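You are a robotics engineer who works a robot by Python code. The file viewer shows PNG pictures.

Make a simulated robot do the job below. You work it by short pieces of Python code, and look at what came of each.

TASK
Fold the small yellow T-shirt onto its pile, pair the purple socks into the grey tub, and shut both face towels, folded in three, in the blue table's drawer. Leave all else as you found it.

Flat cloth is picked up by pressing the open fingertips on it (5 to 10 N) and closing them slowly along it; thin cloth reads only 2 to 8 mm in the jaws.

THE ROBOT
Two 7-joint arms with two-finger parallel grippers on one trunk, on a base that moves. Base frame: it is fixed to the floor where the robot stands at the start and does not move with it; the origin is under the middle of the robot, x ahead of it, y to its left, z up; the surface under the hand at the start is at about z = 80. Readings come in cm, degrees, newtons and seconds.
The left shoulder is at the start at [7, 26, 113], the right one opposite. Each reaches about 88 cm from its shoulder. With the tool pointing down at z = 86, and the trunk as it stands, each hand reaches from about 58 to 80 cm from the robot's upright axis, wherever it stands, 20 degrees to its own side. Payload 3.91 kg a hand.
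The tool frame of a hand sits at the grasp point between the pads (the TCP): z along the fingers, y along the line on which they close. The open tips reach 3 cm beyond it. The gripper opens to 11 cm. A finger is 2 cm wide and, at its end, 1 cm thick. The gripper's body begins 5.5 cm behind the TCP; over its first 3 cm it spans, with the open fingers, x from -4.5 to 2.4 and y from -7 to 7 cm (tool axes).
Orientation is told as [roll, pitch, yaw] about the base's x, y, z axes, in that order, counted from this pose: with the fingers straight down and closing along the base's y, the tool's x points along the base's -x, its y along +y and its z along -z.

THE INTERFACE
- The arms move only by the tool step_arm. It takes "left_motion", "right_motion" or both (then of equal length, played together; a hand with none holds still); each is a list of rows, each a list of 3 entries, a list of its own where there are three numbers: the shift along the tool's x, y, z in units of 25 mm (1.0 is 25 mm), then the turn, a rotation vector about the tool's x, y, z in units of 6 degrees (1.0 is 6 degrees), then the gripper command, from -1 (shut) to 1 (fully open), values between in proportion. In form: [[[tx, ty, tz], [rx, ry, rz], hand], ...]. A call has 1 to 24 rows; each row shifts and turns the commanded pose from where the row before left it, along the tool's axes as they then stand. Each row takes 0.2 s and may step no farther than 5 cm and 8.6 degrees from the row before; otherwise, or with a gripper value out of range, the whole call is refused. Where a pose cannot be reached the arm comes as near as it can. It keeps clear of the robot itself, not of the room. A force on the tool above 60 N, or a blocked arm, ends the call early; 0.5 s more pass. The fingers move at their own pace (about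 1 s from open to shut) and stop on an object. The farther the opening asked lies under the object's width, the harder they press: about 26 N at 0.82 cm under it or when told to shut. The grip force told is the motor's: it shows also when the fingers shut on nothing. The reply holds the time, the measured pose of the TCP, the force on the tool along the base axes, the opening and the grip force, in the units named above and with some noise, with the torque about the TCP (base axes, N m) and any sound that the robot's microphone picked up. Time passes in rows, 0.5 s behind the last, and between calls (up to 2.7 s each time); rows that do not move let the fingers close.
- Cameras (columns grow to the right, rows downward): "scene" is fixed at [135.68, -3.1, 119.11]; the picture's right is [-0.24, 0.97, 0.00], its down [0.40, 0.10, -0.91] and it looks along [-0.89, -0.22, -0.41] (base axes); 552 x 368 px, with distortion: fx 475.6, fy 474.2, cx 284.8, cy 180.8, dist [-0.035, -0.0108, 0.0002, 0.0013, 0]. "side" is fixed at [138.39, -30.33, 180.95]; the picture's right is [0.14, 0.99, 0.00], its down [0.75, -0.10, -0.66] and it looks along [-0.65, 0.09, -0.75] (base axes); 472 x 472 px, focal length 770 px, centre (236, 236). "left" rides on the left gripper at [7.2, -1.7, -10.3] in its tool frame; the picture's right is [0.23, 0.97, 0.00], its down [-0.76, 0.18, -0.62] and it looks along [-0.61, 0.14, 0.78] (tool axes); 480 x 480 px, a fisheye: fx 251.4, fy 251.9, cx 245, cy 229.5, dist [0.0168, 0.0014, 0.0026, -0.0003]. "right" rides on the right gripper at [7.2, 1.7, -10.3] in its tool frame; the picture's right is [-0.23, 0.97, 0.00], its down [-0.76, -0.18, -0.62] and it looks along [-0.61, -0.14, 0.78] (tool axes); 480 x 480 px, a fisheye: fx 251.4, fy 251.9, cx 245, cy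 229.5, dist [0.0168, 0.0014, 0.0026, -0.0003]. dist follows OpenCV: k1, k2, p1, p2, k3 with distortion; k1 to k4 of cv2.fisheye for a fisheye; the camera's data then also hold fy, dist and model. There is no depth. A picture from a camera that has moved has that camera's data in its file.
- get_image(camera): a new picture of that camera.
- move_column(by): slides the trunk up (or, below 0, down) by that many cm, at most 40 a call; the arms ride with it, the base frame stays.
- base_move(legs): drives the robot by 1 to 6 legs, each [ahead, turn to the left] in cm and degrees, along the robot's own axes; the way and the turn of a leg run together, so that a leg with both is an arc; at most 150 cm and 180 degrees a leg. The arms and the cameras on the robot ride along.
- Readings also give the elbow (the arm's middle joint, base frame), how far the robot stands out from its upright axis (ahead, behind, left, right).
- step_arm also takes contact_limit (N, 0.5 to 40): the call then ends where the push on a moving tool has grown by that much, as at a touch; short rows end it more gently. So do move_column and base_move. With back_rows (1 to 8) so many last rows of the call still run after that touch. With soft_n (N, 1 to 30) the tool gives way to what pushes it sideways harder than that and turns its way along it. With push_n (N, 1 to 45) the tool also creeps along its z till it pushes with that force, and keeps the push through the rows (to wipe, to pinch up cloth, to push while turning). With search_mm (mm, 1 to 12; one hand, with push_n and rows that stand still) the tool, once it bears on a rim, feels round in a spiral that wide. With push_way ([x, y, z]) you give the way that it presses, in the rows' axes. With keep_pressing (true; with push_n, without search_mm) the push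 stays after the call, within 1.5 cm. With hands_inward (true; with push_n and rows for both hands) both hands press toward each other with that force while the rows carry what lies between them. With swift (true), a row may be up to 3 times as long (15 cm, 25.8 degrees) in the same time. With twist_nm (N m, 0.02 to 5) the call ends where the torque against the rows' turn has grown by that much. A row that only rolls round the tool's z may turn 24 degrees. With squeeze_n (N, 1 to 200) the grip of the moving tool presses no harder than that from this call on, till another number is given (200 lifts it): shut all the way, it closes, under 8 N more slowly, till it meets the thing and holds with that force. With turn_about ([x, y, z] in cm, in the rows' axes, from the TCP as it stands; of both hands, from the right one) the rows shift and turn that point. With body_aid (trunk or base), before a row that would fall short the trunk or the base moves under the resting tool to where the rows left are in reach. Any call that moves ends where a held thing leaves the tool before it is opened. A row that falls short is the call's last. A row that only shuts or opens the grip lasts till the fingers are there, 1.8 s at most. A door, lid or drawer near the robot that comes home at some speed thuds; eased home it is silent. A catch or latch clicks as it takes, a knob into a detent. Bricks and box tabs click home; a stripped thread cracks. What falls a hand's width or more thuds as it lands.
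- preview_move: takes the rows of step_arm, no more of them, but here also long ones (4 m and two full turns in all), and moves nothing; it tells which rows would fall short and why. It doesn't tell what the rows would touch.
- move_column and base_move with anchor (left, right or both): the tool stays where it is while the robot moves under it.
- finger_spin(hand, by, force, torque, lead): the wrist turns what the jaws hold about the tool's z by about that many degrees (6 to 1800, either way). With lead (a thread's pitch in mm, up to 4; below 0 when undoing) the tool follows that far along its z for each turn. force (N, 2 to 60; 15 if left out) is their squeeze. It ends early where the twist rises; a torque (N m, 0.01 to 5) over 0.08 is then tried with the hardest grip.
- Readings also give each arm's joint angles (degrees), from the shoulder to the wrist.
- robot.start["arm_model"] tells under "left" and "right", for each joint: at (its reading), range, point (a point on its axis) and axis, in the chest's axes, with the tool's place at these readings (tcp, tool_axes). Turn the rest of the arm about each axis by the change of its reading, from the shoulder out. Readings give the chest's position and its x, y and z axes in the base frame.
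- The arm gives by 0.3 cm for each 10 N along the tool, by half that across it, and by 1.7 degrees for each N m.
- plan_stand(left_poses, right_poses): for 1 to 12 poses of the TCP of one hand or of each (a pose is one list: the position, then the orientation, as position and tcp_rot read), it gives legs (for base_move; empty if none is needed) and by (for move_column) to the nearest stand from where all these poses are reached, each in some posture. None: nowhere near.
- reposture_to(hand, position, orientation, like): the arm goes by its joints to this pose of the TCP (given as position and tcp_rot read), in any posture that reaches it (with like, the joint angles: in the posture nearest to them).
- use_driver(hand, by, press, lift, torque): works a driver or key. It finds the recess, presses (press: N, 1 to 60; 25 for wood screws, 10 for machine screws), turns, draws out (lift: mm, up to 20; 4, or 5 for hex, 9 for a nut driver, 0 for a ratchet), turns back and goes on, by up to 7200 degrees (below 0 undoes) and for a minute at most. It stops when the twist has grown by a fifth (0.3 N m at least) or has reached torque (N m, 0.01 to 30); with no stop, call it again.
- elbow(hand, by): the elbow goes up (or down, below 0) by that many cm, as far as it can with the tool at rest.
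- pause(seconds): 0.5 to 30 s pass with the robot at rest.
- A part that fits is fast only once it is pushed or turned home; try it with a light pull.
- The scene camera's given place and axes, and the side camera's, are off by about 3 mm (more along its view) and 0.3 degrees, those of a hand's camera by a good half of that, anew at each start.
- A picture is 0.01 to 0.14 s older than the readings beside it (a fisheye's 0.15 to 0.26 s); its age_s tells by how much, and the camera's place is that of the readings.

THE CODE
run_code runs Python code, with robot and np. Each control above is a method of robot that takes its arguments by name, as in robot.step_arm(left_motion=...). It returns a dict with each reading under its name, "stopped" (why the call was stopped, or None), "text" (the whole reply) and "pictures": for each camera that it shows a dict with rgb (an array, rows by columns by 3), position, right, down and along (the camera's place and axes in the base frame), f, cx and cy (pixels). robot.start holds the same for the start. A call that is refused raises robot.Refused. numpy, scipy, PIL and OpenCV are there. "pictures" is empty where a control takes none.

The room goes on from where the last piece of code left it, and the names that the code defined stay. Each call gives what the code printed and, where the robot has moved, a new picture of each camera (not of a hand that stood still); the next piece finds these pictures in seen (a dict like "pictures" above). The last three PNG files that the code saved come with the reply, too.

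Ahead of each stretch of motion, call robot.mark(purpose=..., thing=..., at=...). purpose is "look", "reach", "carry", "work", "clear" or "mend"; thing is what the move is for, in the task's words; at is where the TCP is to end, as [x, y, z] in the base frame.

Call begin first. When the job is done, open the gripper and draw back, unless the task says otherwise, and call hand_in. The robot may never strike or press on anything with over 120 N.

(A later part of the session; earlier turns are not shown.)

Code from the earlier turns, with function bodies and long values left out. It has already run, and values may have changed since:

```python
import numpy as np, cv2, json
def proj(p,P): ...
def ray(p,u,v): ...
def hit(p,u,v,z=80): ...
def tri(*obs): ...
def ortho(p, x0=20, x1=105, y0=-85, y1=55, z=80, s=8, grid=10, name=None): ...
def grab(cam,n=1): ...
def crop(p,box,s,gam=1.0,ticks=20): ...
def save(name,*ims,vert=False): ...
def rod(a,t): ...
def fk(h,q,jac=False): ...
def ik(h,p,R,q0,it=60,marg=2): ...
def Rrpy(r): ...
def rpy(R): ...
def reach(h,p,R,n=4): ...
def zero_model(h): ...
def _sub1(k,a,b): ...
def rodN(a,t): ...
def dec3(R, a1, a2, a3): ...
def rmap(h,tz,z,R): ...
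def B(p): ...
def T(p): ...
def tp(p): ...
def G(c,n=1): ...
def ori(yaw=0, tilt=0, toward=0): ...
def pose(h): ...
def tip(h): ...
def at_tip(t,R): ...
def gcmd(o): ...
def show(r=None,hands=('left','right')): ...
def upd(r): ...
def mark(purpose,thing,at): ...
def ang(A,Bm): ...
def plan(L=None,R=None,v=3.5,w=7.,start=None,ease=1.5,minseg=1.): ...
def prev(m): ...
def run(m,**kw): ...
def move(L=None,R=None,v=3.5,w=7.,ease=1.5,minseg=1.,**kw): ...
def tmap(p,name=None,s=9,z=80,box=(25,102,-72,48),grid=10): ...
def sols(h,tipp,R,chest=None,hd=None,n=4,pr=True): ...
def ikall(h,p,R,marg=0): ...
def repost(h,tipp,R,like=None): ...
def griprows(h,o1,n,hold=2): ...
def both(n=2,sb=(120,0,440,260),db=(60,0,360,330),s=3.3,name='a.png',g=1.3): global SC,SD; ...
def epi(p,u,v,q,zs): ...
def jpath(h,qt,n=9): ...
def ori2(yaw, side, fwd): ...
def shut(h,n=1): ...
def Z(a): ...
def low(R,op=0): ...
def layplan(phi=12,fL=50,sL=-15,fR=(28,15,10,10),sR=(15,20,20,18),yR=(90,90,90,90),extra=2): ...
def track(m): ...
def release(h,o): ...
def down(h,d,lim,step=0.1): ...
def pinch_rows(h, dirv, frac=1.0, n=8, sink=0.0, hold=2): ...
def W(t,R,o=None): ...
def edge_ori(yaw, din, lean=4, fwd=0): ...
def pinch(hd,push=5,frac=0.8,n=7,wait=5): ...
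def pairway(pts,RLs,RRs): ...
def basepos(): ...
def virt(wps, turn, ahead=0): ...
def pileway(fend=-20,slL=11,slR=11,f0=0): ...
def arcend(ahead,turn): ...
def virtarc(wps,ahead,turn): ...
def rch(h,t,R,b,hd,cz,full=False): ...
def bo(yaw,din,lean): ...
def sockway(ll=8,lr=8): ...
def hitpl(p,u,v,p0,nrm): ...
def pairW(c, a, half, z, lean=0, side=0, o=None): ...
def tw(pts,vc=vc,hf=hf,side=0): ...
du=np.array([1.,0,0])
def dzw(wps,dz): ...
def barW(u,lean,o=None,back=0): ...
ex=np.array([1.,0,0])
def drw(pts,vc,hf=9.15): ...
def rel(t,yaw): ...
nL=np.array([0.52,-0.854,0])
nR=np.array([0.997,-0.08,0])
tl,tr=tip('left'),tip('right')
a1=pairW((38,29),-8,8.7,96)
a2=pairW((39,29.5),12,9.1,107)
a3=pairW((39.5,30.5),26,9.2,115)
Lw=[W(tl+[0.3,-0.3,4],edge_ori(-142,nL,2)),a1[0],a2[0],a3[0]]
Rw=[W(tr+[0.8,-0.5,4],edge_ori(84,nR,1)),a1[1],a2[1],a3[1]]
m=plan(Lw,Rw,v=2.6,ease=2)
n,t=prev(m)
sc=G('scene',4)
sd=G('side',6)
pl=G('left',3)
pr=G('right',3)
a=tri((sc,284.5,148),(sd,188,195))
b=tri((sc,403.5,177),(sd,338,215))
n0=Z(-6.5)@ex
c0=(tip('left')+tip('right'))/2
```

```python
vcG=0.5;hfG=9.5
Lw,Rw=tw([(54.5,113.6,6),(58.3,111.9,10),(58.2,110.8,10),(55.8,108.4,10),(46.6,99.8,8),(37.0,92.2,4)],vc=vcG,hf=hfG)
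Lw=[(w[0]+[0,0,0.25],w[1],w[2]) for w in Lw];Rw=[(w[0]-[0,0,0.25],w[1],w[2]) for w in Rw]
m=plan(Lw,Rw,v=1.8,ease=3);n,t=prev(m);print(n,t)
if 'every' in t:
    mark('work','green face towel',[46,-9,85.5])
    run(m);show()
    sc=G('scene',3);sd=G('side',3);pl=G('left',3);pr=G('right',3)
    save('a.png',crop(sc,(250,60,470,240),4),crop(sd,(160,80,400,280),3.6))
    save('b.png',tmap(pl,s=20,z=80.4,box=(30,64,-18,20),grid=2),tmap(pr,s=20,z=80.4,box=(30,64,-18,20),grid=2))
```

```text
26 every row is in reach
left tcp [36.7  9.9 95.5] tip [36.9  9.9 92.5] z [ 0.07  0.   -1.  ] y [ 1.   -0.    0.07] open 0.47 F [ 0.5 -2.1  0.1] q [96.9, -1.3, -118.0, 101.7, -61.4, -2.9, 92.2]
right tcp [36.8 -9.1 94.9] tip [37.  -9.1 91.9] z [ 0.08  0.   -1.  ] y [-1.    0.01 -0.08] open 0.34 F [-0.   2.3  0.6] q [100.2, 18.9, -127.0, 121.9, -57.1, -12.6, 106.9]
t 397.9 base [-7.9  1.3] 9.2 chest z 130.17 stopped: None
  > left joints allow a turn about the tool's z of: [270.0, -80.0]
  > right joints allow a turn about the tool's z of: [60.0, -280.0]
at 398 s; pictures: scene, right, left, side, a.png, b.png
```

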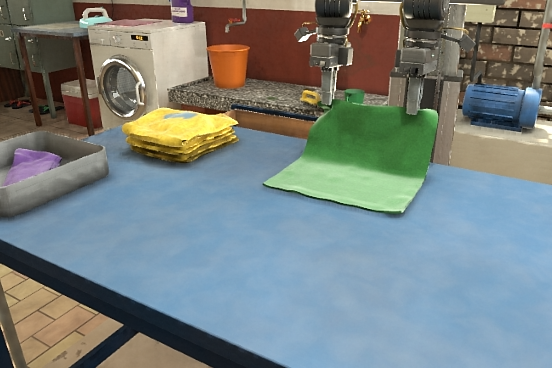

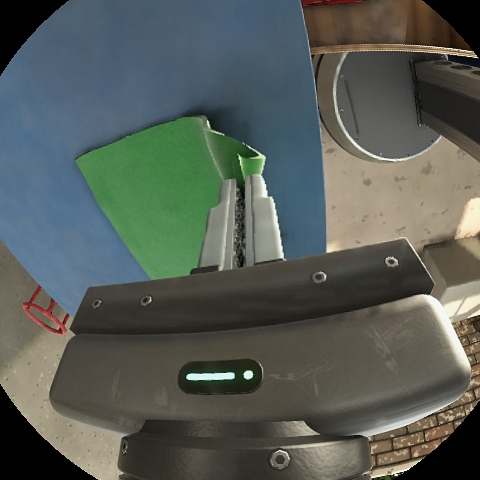

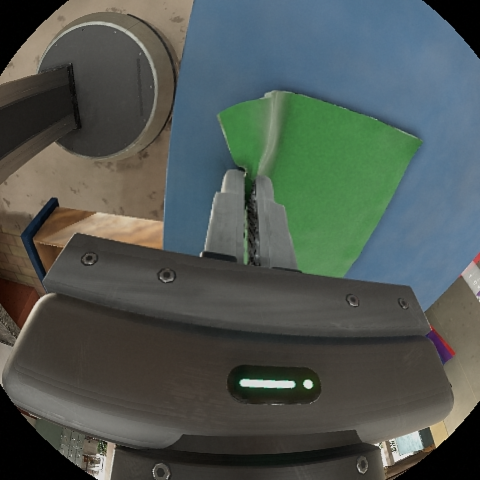

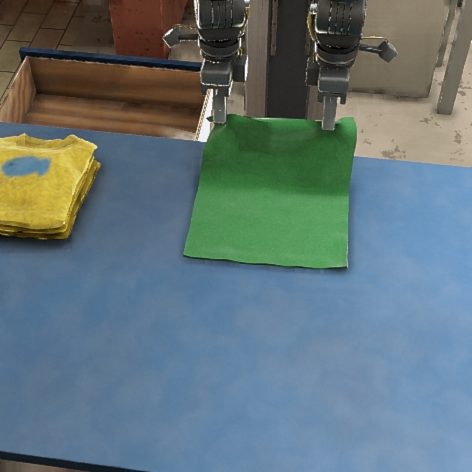

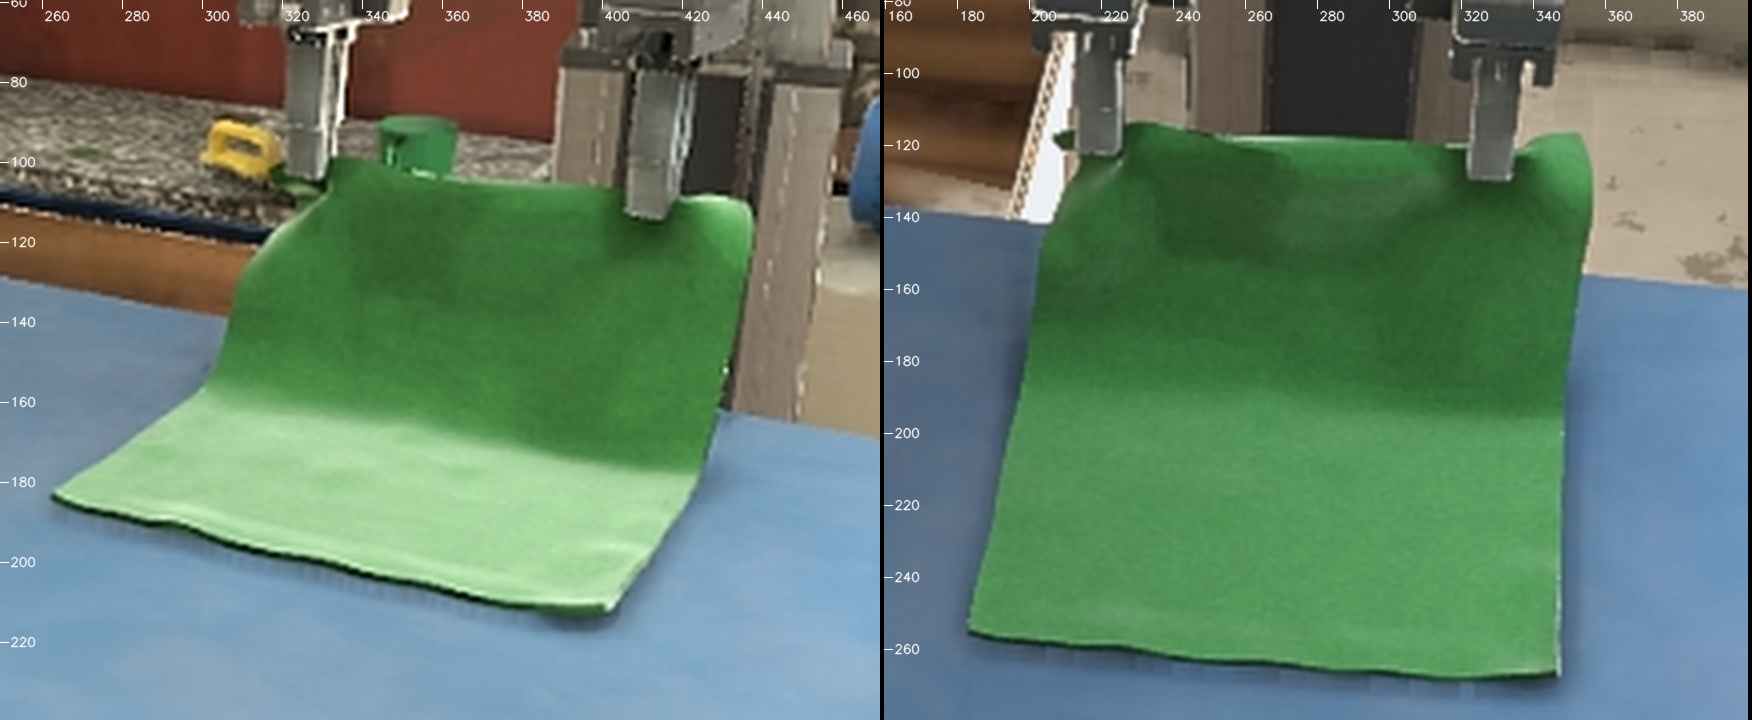

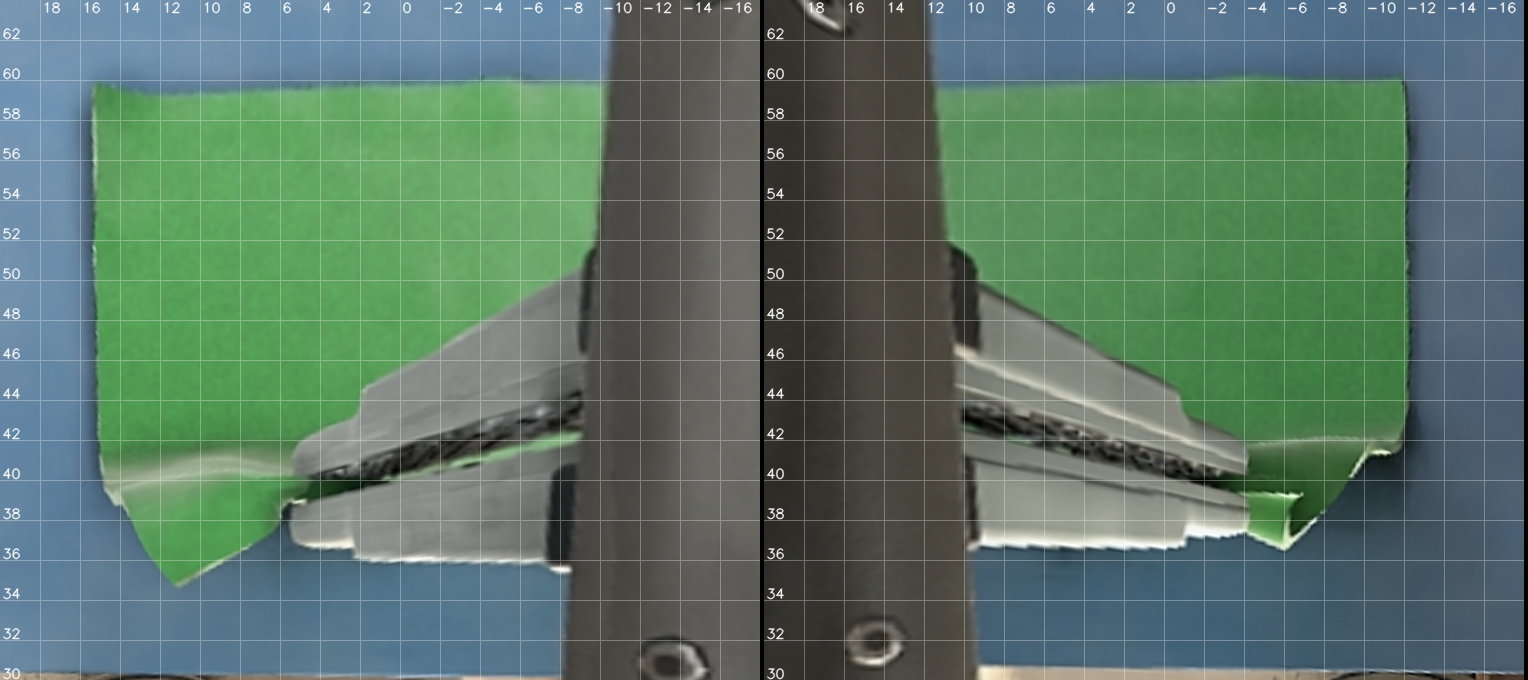

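```python
Lw,Rw=tw([(38.2,90,-3),(41.5,87.3,-11),(44.6,84.4,-17),(46.3,82.7,-19)],vc=0.45,hf=9.3)
m=plan(Lw,Rw,v=1.5,w=5,ease=1.5);n,t=prev(m);print(n,t)
if 'every' in t:
    run(m);show()
    sc=G('scene',3);sd=G('side',3);pl=G('left',3);pr=G('right',3)
    save('a.png',crop(sc,(250,100,470,240),4),crop(sd,(160,120,400,280),3.6))
    save('b.png',tmap(pl,s=20,z=81,box=(30,64,-18,20),grid=2),tmap(pr,s=20,z=81,box=(30,64,-18,20),grid=2))
```

```text
12 left hand would fall short: row 11, 12 (row 11: joint 2, 3 at its end (1 is at the shoulder); short by 1.4 cm and 1.0 degrees; another posture of the arm reaches the last pose; with body_aid the robot looks for a place from which the rows are in reach)
at 398 s; pictures: scene, side
```

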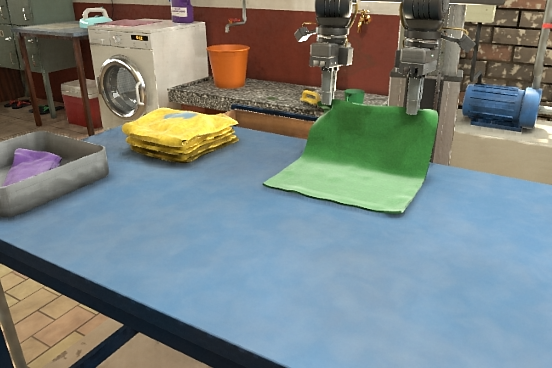

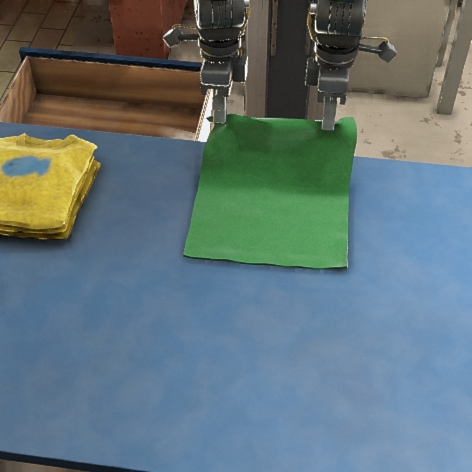

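```python
for l in(-16,-13,-10):
    Lw,Rw=tw([(38.2,90,-3),(41.5,87.3,l*.6),(44.6,84.4,l*.9),(46.3,82.7,l),(47.8,83,l+3),(50,84,l+8),(52,90,0)],vc=0.45,hf=9.3)
    print(l,prev(plan(Lw,Rw,v=3))[1][:120])
b,hd=basepos()
for cz in(130,126,122,118,114):
    print(cz,[(rch('left',[u,vl,z],ori2(-90,0,l),b,hd,cz),rch('right',[u,vr,z],ori2(90,0,l),b,hd,cz)) for u,vl,vr,z,l in((46.3,9.8,-8.9,82.7,-19),(58.8,13.3,-10.1,80.3,-2),(39.5,13.3,-10.1,83,25),(47,10.7,-7.6,80.8,-8),(45,10.7,-7.6,94,0))])
```

```text
-16 left hand would fall short: row 6 (row 6: joint 2, 3 at its end (1 is at the shoulder); short by 0.8 cm and 1.0 degrees;
-13 every row is in reach
-10 every row is in reach
130 [(-1, 20), (-1, 23), (24, 17), (8, 25), (19, 24)]
126 [(0, 20), (-1, 22), (23, 11), (8, 23), (18, 21)]
122 [(-1, 20), (-1, 22), (19, 3), (11, 23), (19, 23)]
118 [(1, 19), (-1, 20), (22, -1), (12, 21), (19, 23)]
114 [(2, 19), (-1, 18), (17, -1), (12, 20), (19, 20)]
at 398 s; pictures: scene, side
```

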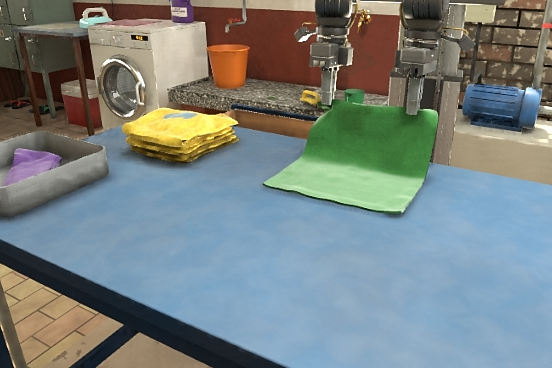

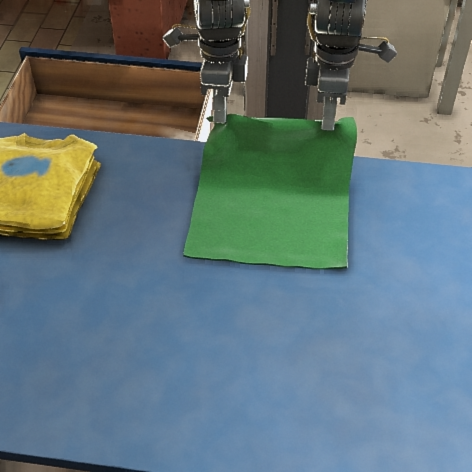

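```python
ah,turn=3.5,-11
b=arcend(ah,turn);hd=basepos()[1]+turn
mg=[(rch('left',[u,vl,z],ori2(-90,0,l),b,hd,130),rch('right',[u,vr,z],ori2(90,0,l),b,hd,130)) for u,vl,vr,z,l in((46.3,9.8,-8.9,82.7,-19),(58.8,13.3,-10.1,80.3,-2),(39.5,13.3,-10.1,83,25),(47,10.7,-7.6,80.8,-8),(45,10.7,-7.6,94,0),(37,9.9,-9,92,4))]
print(b,hd,mg)
if min(min(x) for x in mg)>8:
    upd(robot.base_move(legs=[[ah,turn]],anchor='both'));show()
    Lw,Rw=tw([(38.2,90,-3),(41.5,87.3,-11),(44.6,84.4,-17),(46.3,82.7,-19)],vc=0.45,hf=9.3)
    m=plan(Lw,Rw,v=1.5,w=5,ease=1.5);n,t=prev(m);print(n,t)
    if 'every' in t:
        run(m);show()
    sc=G('scene',3);sd=G('side',3);pl=G('left',3);pr=G('right',3)
    save('a.png',crop(sc,(250,100,470,240),4),crop(sd,(160,120,400,280),3.6))
    save('b.png',tmap(pl,s=20,z=81,box=(30,64,-18,20),grid=2),tmap(pr,s=20,z=81,box=(30,64,-18,20),grid=2))
```

```text
[-4.41124347  1.52464299  0.        ] -1.8000000000000007 [(21, 19), (20, 16), (18, 18), (24, 23), (21, 24), (17, 21)]
left tcp [36.8  9.9 95.4] tip [37.   9.9 92.4] z [ 0.07 -0.   -1.  ] y [ 1.   -0.    0.07] open 0.47 F [ 0.4 -2.5 -0.2] q [97.1, 9.4, -119.8, 119.8, -62.7, -11.4, 108.5]
right tcp [36.7 -9.1 94.9] tip [36.9 -9.1 91.9] z [ 0.07  0.   -1.  ] y [-1.    0.   -0.07] open 0.34 F [-0.4  2.1  0.6] q [99.1, 6.7, -123.8, 117.7, -57.5, -10.4, 104.9]
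t 400.9 base [-4.7  1.1] -1.8 chest z 130.3 stopped: None
12 every row is in reach
left tcp [47.2  9.7 85.6] tip [46.2  9.7 82.8] z [-0.32  0.   -0.95] y [ 0.95 -0.   -0.32] open 0.47 F [ 0.2 -0.6  0. ] q [83.0, 0.8, -126.1, 62.0, -62.2, 27.1, 65.9]
right tcp [47.2 -8.9 85.6] tip [46.3 -8.9 82.7] z [-0.32  0.   -0.95] y [-0.95  0.    0.32] open 0.34 F [-0.1  0.6  0.2] q [83.2, -3.4, -129.0, 57.7, -61.4, 30.2, 63.2]
t 403.7 base [-4.7  1.1] -1.8 chest z 130.36 stopped: None
  > left joints allow a turn about the tool's z of: [250.0, -120.0]
  > right joints allow a turn about the tool's z of: [120.0, -250.0]
at 404 s; pictures: scene, right, left, side, a.png, b.png
```

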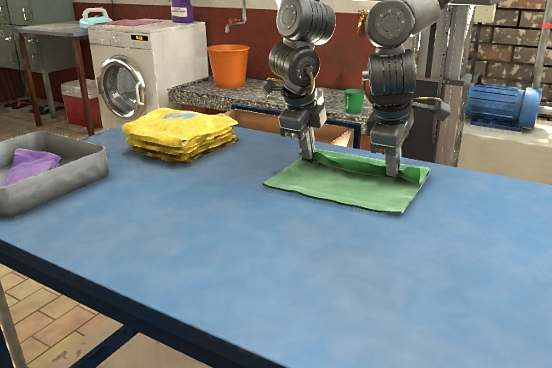

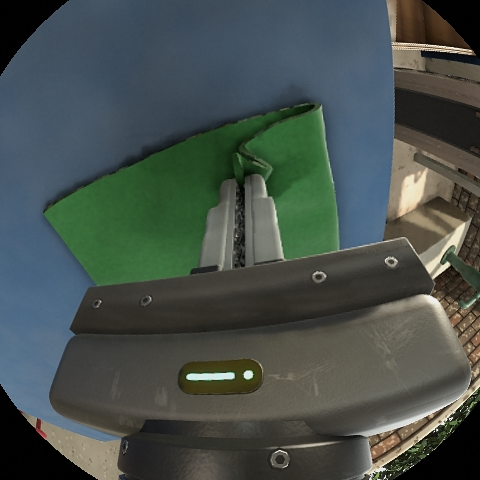

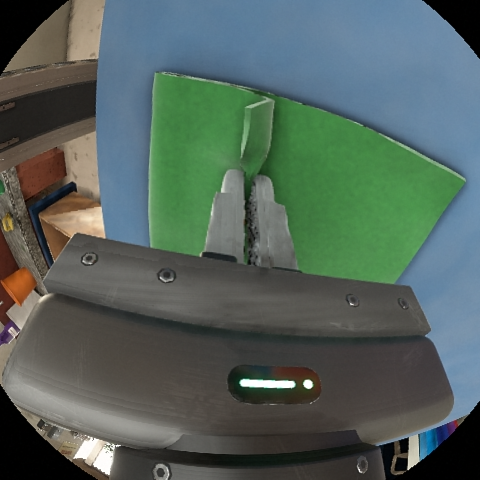

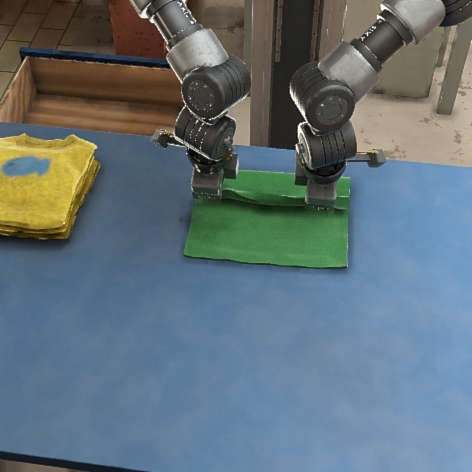

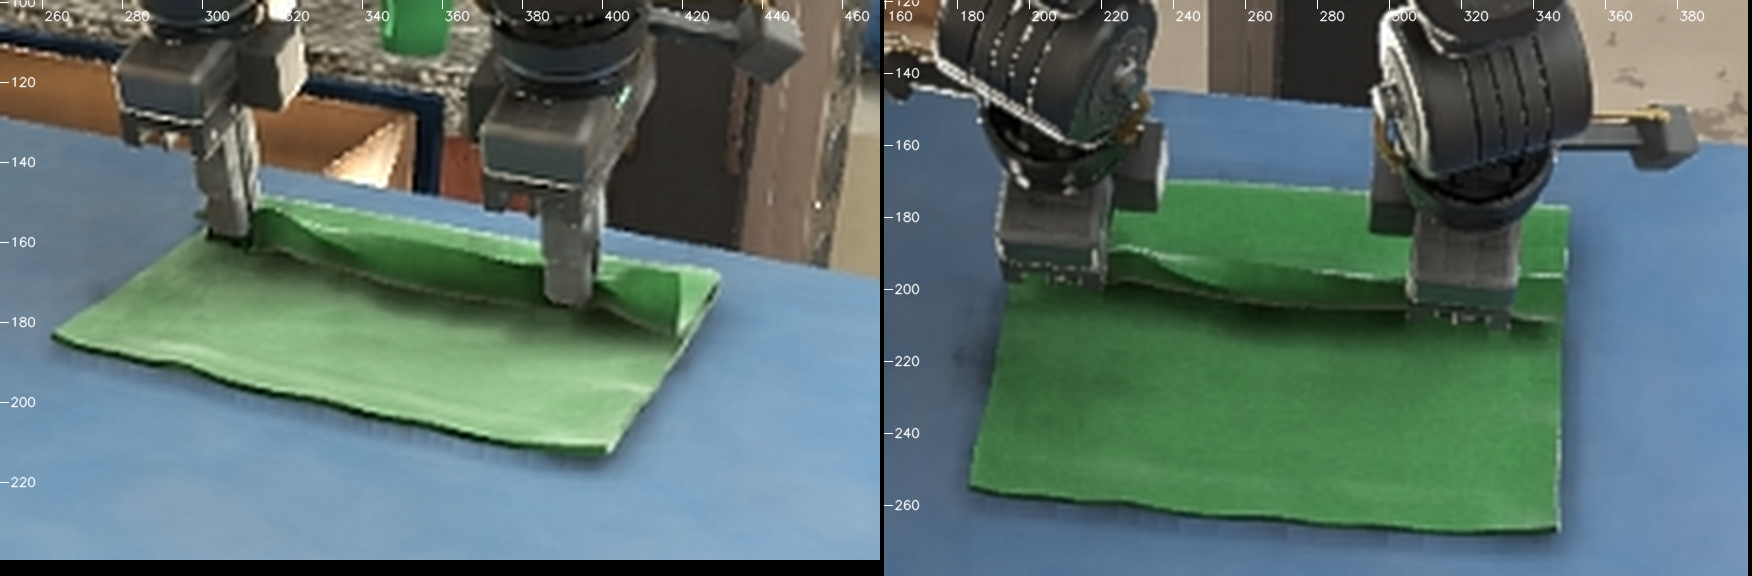

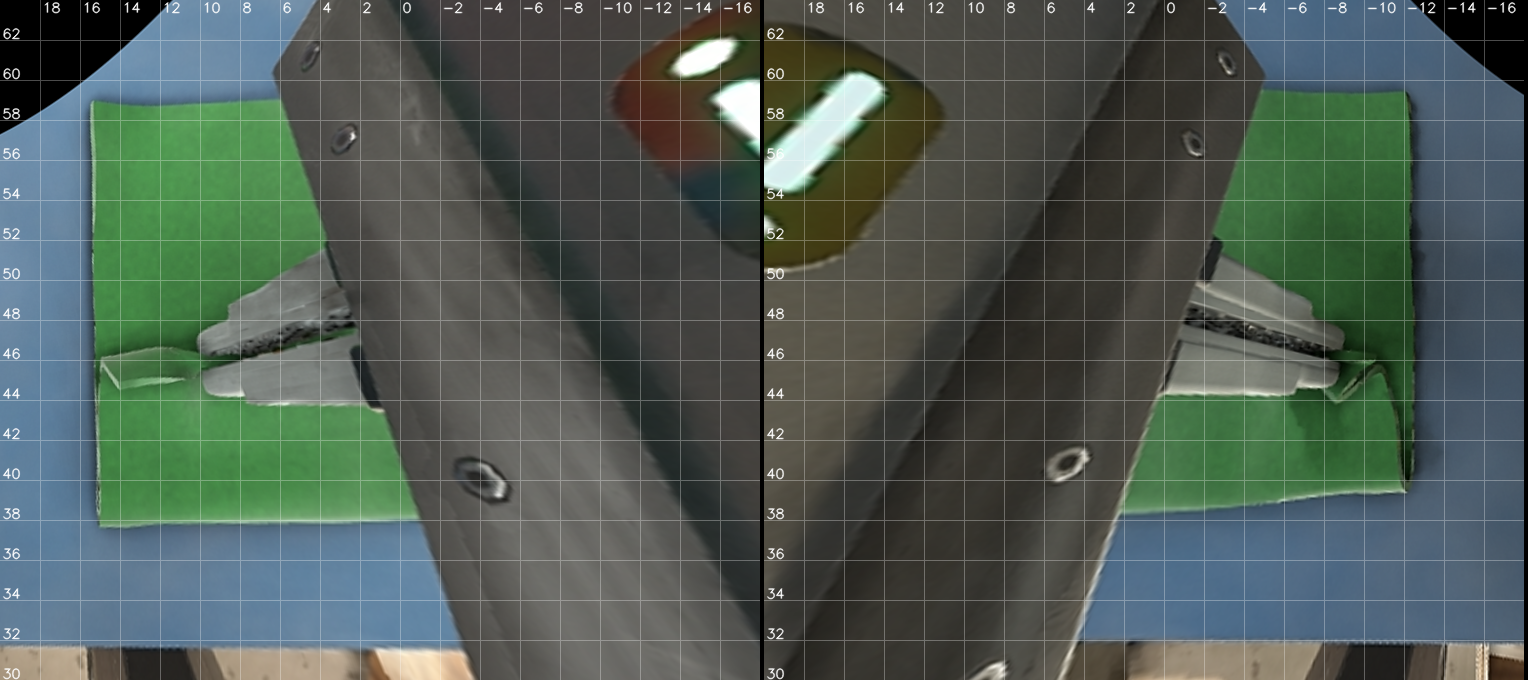

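```python
Lw=[W([u,9.7,z],ori2(-90,0,-19)) for u,z in((44.2,85),(42.9,86),(44.4,84.4),(45.3,82.7))]
Rw=[W([u,-8.85,z],ori2(90,0,-19)) for u,z in((43.3,85),(41.4,86),(43.1,84.3),(44.1,82.7))]
m=plan(Lw,Rw,v=1.5,w=5,ease=1.5,minseg=1.5);n,t=prev(m);print(n,t)
if 'every' in t:
    run(m);show()
sc=G('scene',3);sd=G('side',3);pl=G('left',3);pr=G('right',3)
save('a.png',crop(sc,(250,100,470,240),4),crop(sd,(160,120,400,280),3.6))
save('b.png',tmap(pl,s=20,z=80.8,box=(30,64,-18,20),grid=2),tmap(pr,s=20,z=80.8,box=(30,64,-18,20),grid=2))
```

```text
9 every row is in reach
left tcp [46.3  9.7 85.5] tip [45.3  9.7 82.6] z [-0.33 -0.   -0.94] y [ 0.94 -0.   -0.33] open 0.47 F [ 0.3 -0.7  0. ] q [82.6, 2.0, -124.3, 64.4, -62.9, 25.1, 66.7]
right tcp [45.1 -8.8 85.6] tip [44.1 -8.8 82.8] z [-0.33  0.   -0.94] y [-0.94  0.    0.33] open 0.34 F [-0.   0.5  0.3] q [83.0, -0.7, -125.5, 64.3, -62.6, 25.8, 65.7]
t 406.0 base [-4.7  1.1] -1.8 chest z 130.36 stopped: None
  > left joints allow a turn about the tool's z of: [250.0, -120.0]
  > right joints allow a turn about the tool's z of: [120.0, -250.0]
at 406 s; pictures: scene, right, left, side, a.png, b.png
```

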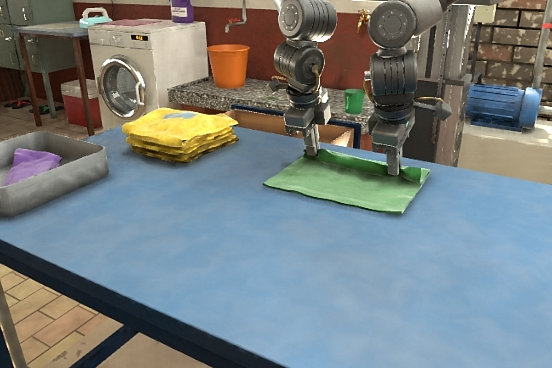

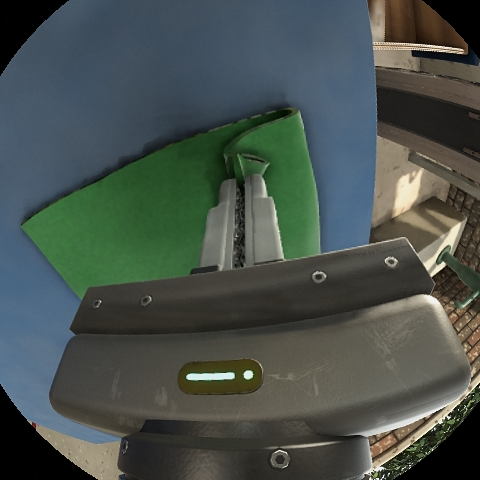

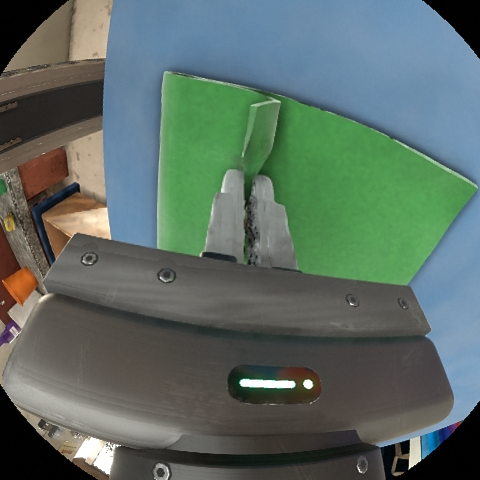

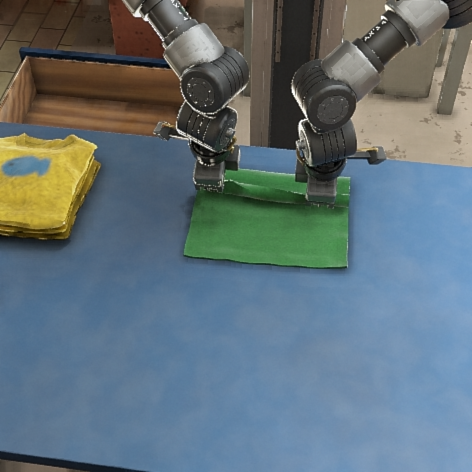

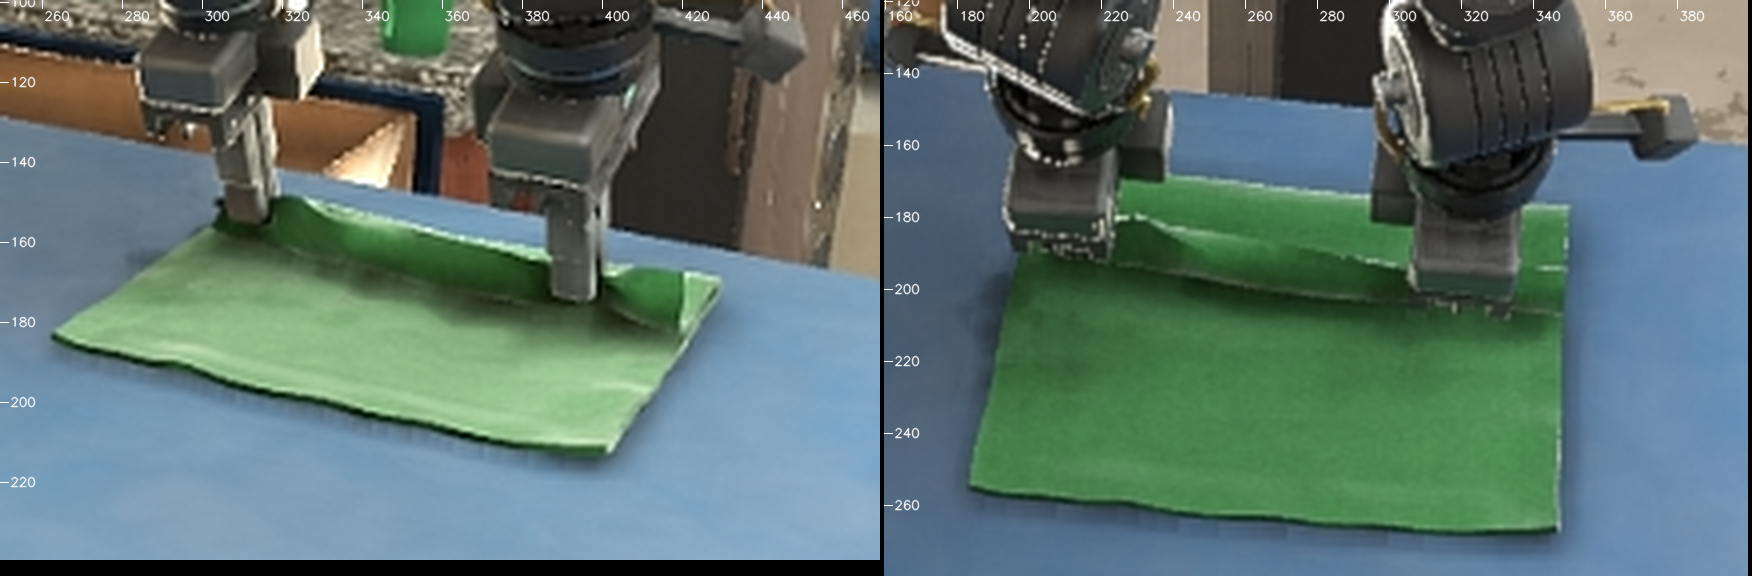

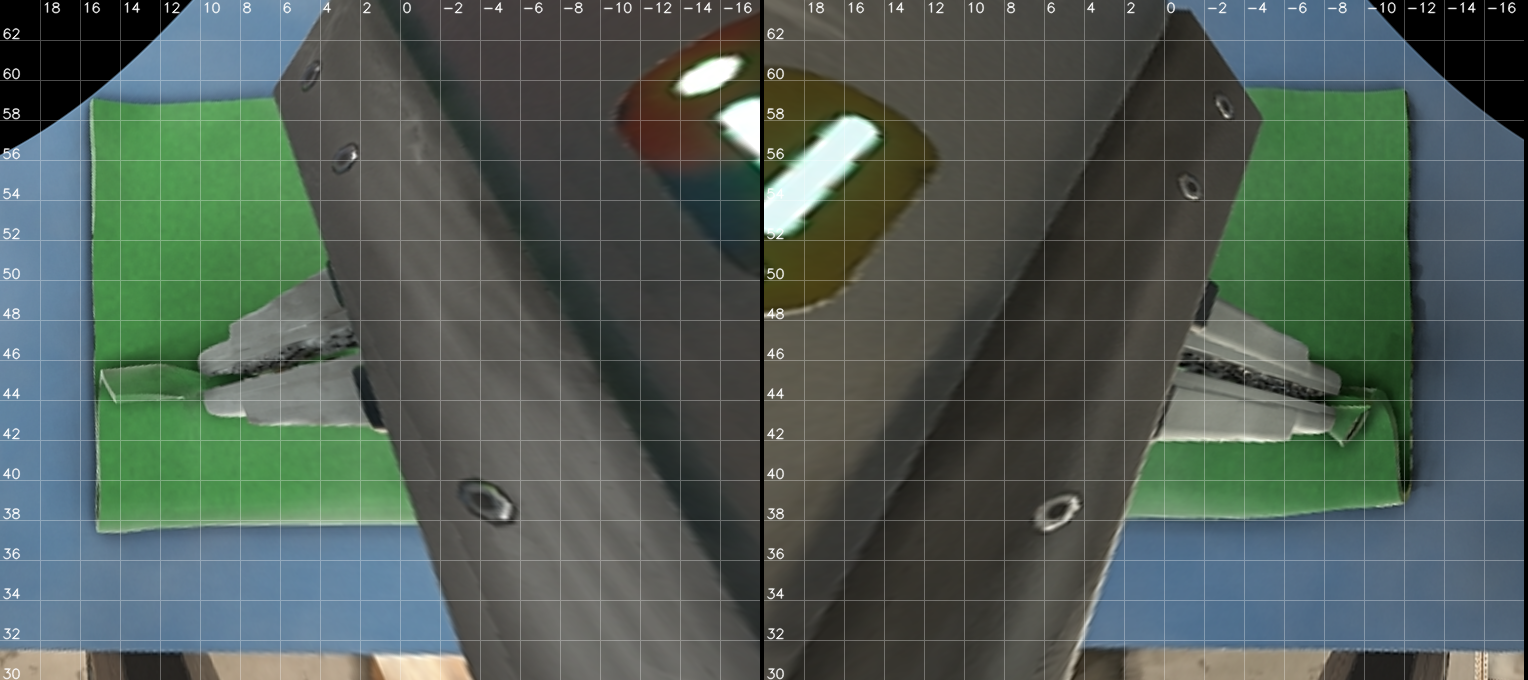

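```python
tl,tr=tip('left'),tip('right')
def rel(t,yaw,dv):
    return [W(t+du*0.4,ori2(yaw,0,-19),0.9),W(t+du*1.1+[0,0,0.1],ori2(yaw,0,-18),2.2),W(t+du*1.8+[0,0,0.2],ori2(yaw,0,-16),3.0),W(t+du*4.2+[0,dv*.3,0.3],ori2(yaw,0,-12),3.2),W(t+du*7.5+[0,dv*.8,1.2],ori2(yaw,0,-7),3.2)]
Lw=rel(tl,-90,2)+[W([57.3,13.3,85.5],ori2(-90,0,-2),3.2)];Rw=rel(tr,90,-1)+[W([57.8,-10.2,85.5],ori2(90,0,-2),3.2)]
m=plan(Lw,Rw,v=2.0,minseg=1.3);n,t=prev(m);print(n,t)
if 'every' in t:
    mark('reach','green face towel',[58.7,-10.2,83.5])
    run(m);show()
sc=G('scene',3);sd=G('side',3);pl=G('left',3);pr=G('right',3)
save('a.png',crop(sc,(250,100,470,240),4),crop(sd,(160,120,400,280),3.6))
save('b.png',tmap(pl,s=20,z=80.5,box=(30,64,-18,20),grid=2),tmap(pr,s=20,z=80.5,box=(30,64,-18,20),grid=2))
```

```text
12 every row is in reach
left tcp [57.4 13.3 88.6] tip [57.4 13.3 85.7] z [-0.03 -0.   -1.  ] y [ 1.    0.   -0.03] open 3.04 F [ 0.  -0.4  0.1] q [86.7, 4.5, -124.7, 57.4, -58.8, 16.5, 60.0]
right tcp [ 57.9 -10.2  88.5] tip [ 57.8 -10.2  85.5] z [-0.04 -0.   -1.  ] y [-1.   -0.01  0.04] open 3.04 F [-0.2 -0.3  0.1] q [84.6, -5.0, -127.4, 43.9, -60.2, 23.0, 54.2]
t 408.9 base [-4.7  1.1] -1.8 chest z 130.21 stopped: None
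  > left joints allow a turn about the tool's z of: [240.0, -130.0]
  > right joints allow a turn about the tool's z of: [150.0, -240.0]
at 409 s; pictures: scene, right, left, side, a.png, b.png
```

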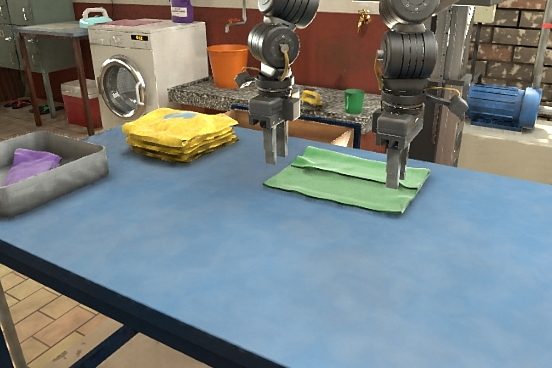

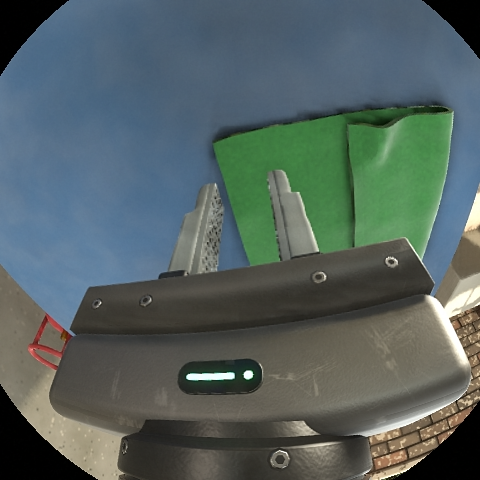

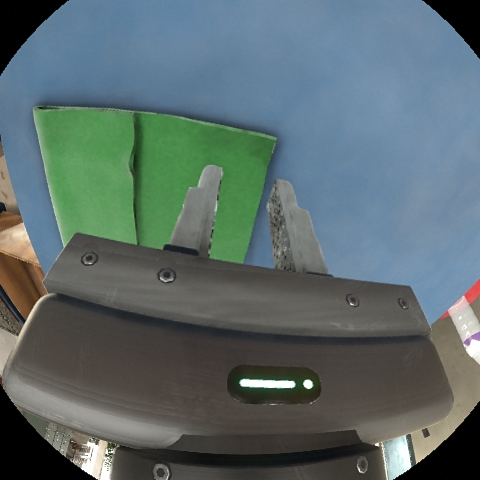

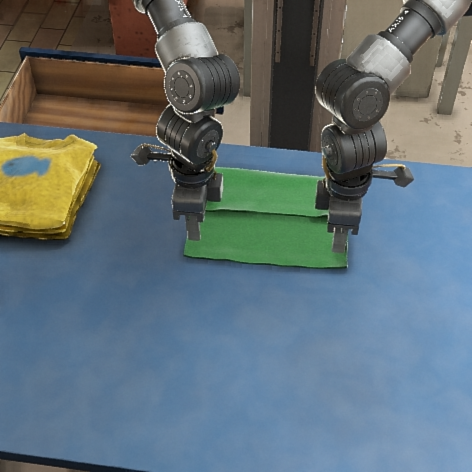

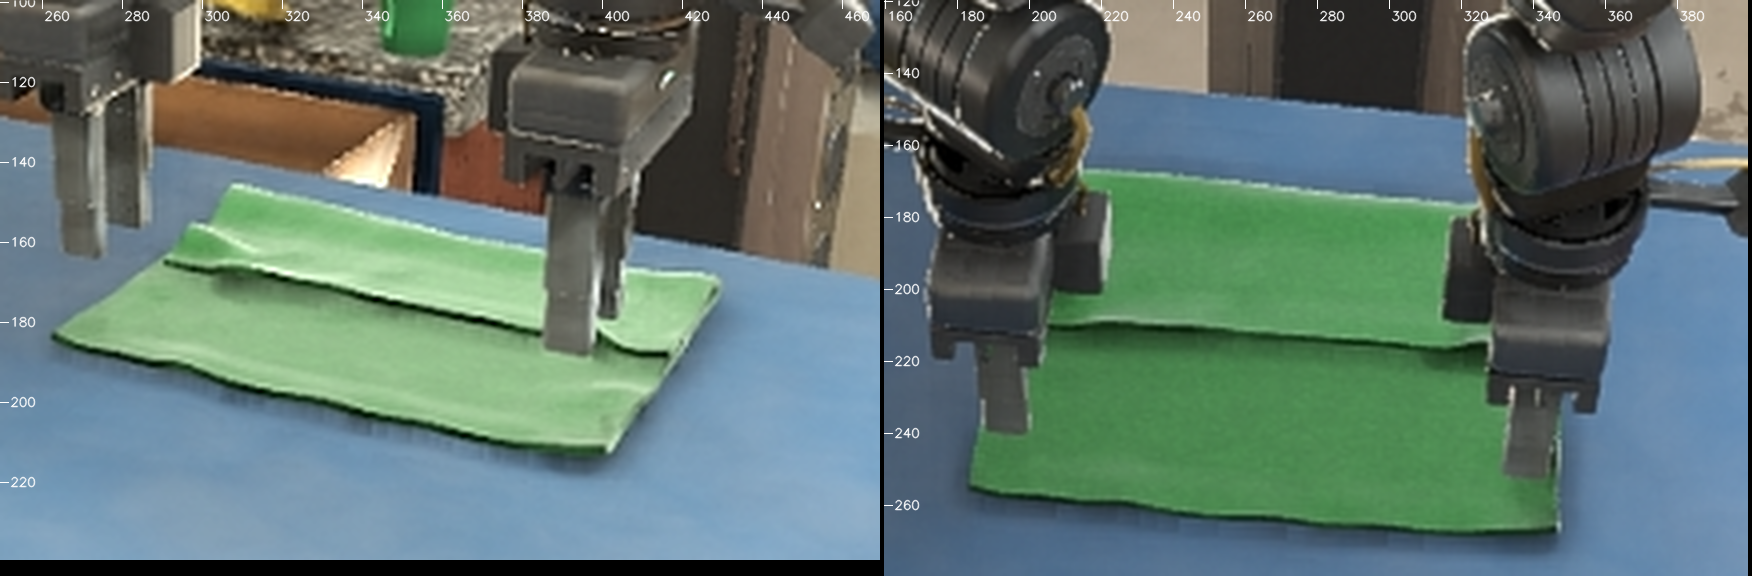

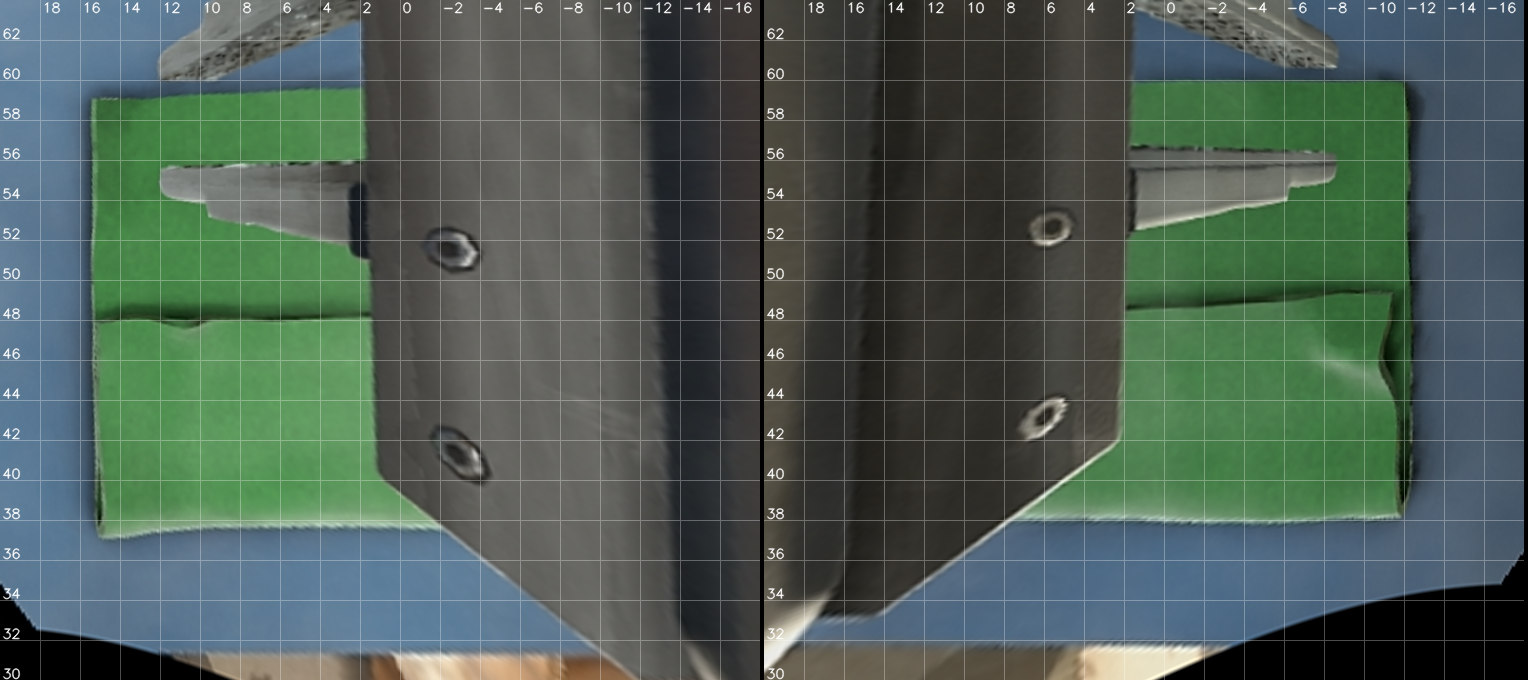

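```python
Lw=[W([58.1,13.35,81.1],ori2(-90,0,-3),3.2)];Rw=[W([58.95,-10.15,81.1],ori2(90,0,-3),3.2)]
print(prev(plan([W([58.1,13.35,80],ori2(-90,0,-3),3.2)],[W([58.95,-10.15,80],ori2(90,0,-3),3.2)],v=2)))
move(L=Lw,R=Rw,v=2)
pinch({'left':-du,'right':-du},push=5,frac=0.8,wait=4,n=6)
pl=G('left',2);pr=G('right',2)
save('c.png',crop(pl,(120,60,380,300),3),crop(pr,(120,60,380,300),3))
```

```text
(5, 'every row is in reach')
left tcp [58.1 13.3 83.3] tip [58.  13.3 80.3] z [-0.05 -0.   -1.  ] y [ 1.    0.   -0.05] open 2.63 F [ 0.  -0.4  2.4] q [78.4, -1.3, -127.4, 39.5, -57.7, 21.6, 52.1]
right tcp [ 58.9 -10.1  83.3] tip [ 58.8 -10.1  80.3] z [-0.05  0.   -1.  ] y [-1.    0.    0.05] open 2.63 F [-0.1 -0.1  2.5] q [74.5, -14.5, -146.6, 20.3, -51.2, 41.5, 54.8]
t 411.9 base [-4.7  1.1] -1.8 chest z 130.29 stopped: None
  > right hand out of reach, approached as far as the arm can: row 5 (row 5: joint 3 at its end (1 is at the shoulder); short by 0.0 cm and 0.0 degrees)
  > left joints allow a turn about the tool's z of: [240.0, -170.0]
  > right joints allow a turn about the tool's z of: [10.0, -10.0]
at 412 s; pictures: scene, right, left, side, c.png
```

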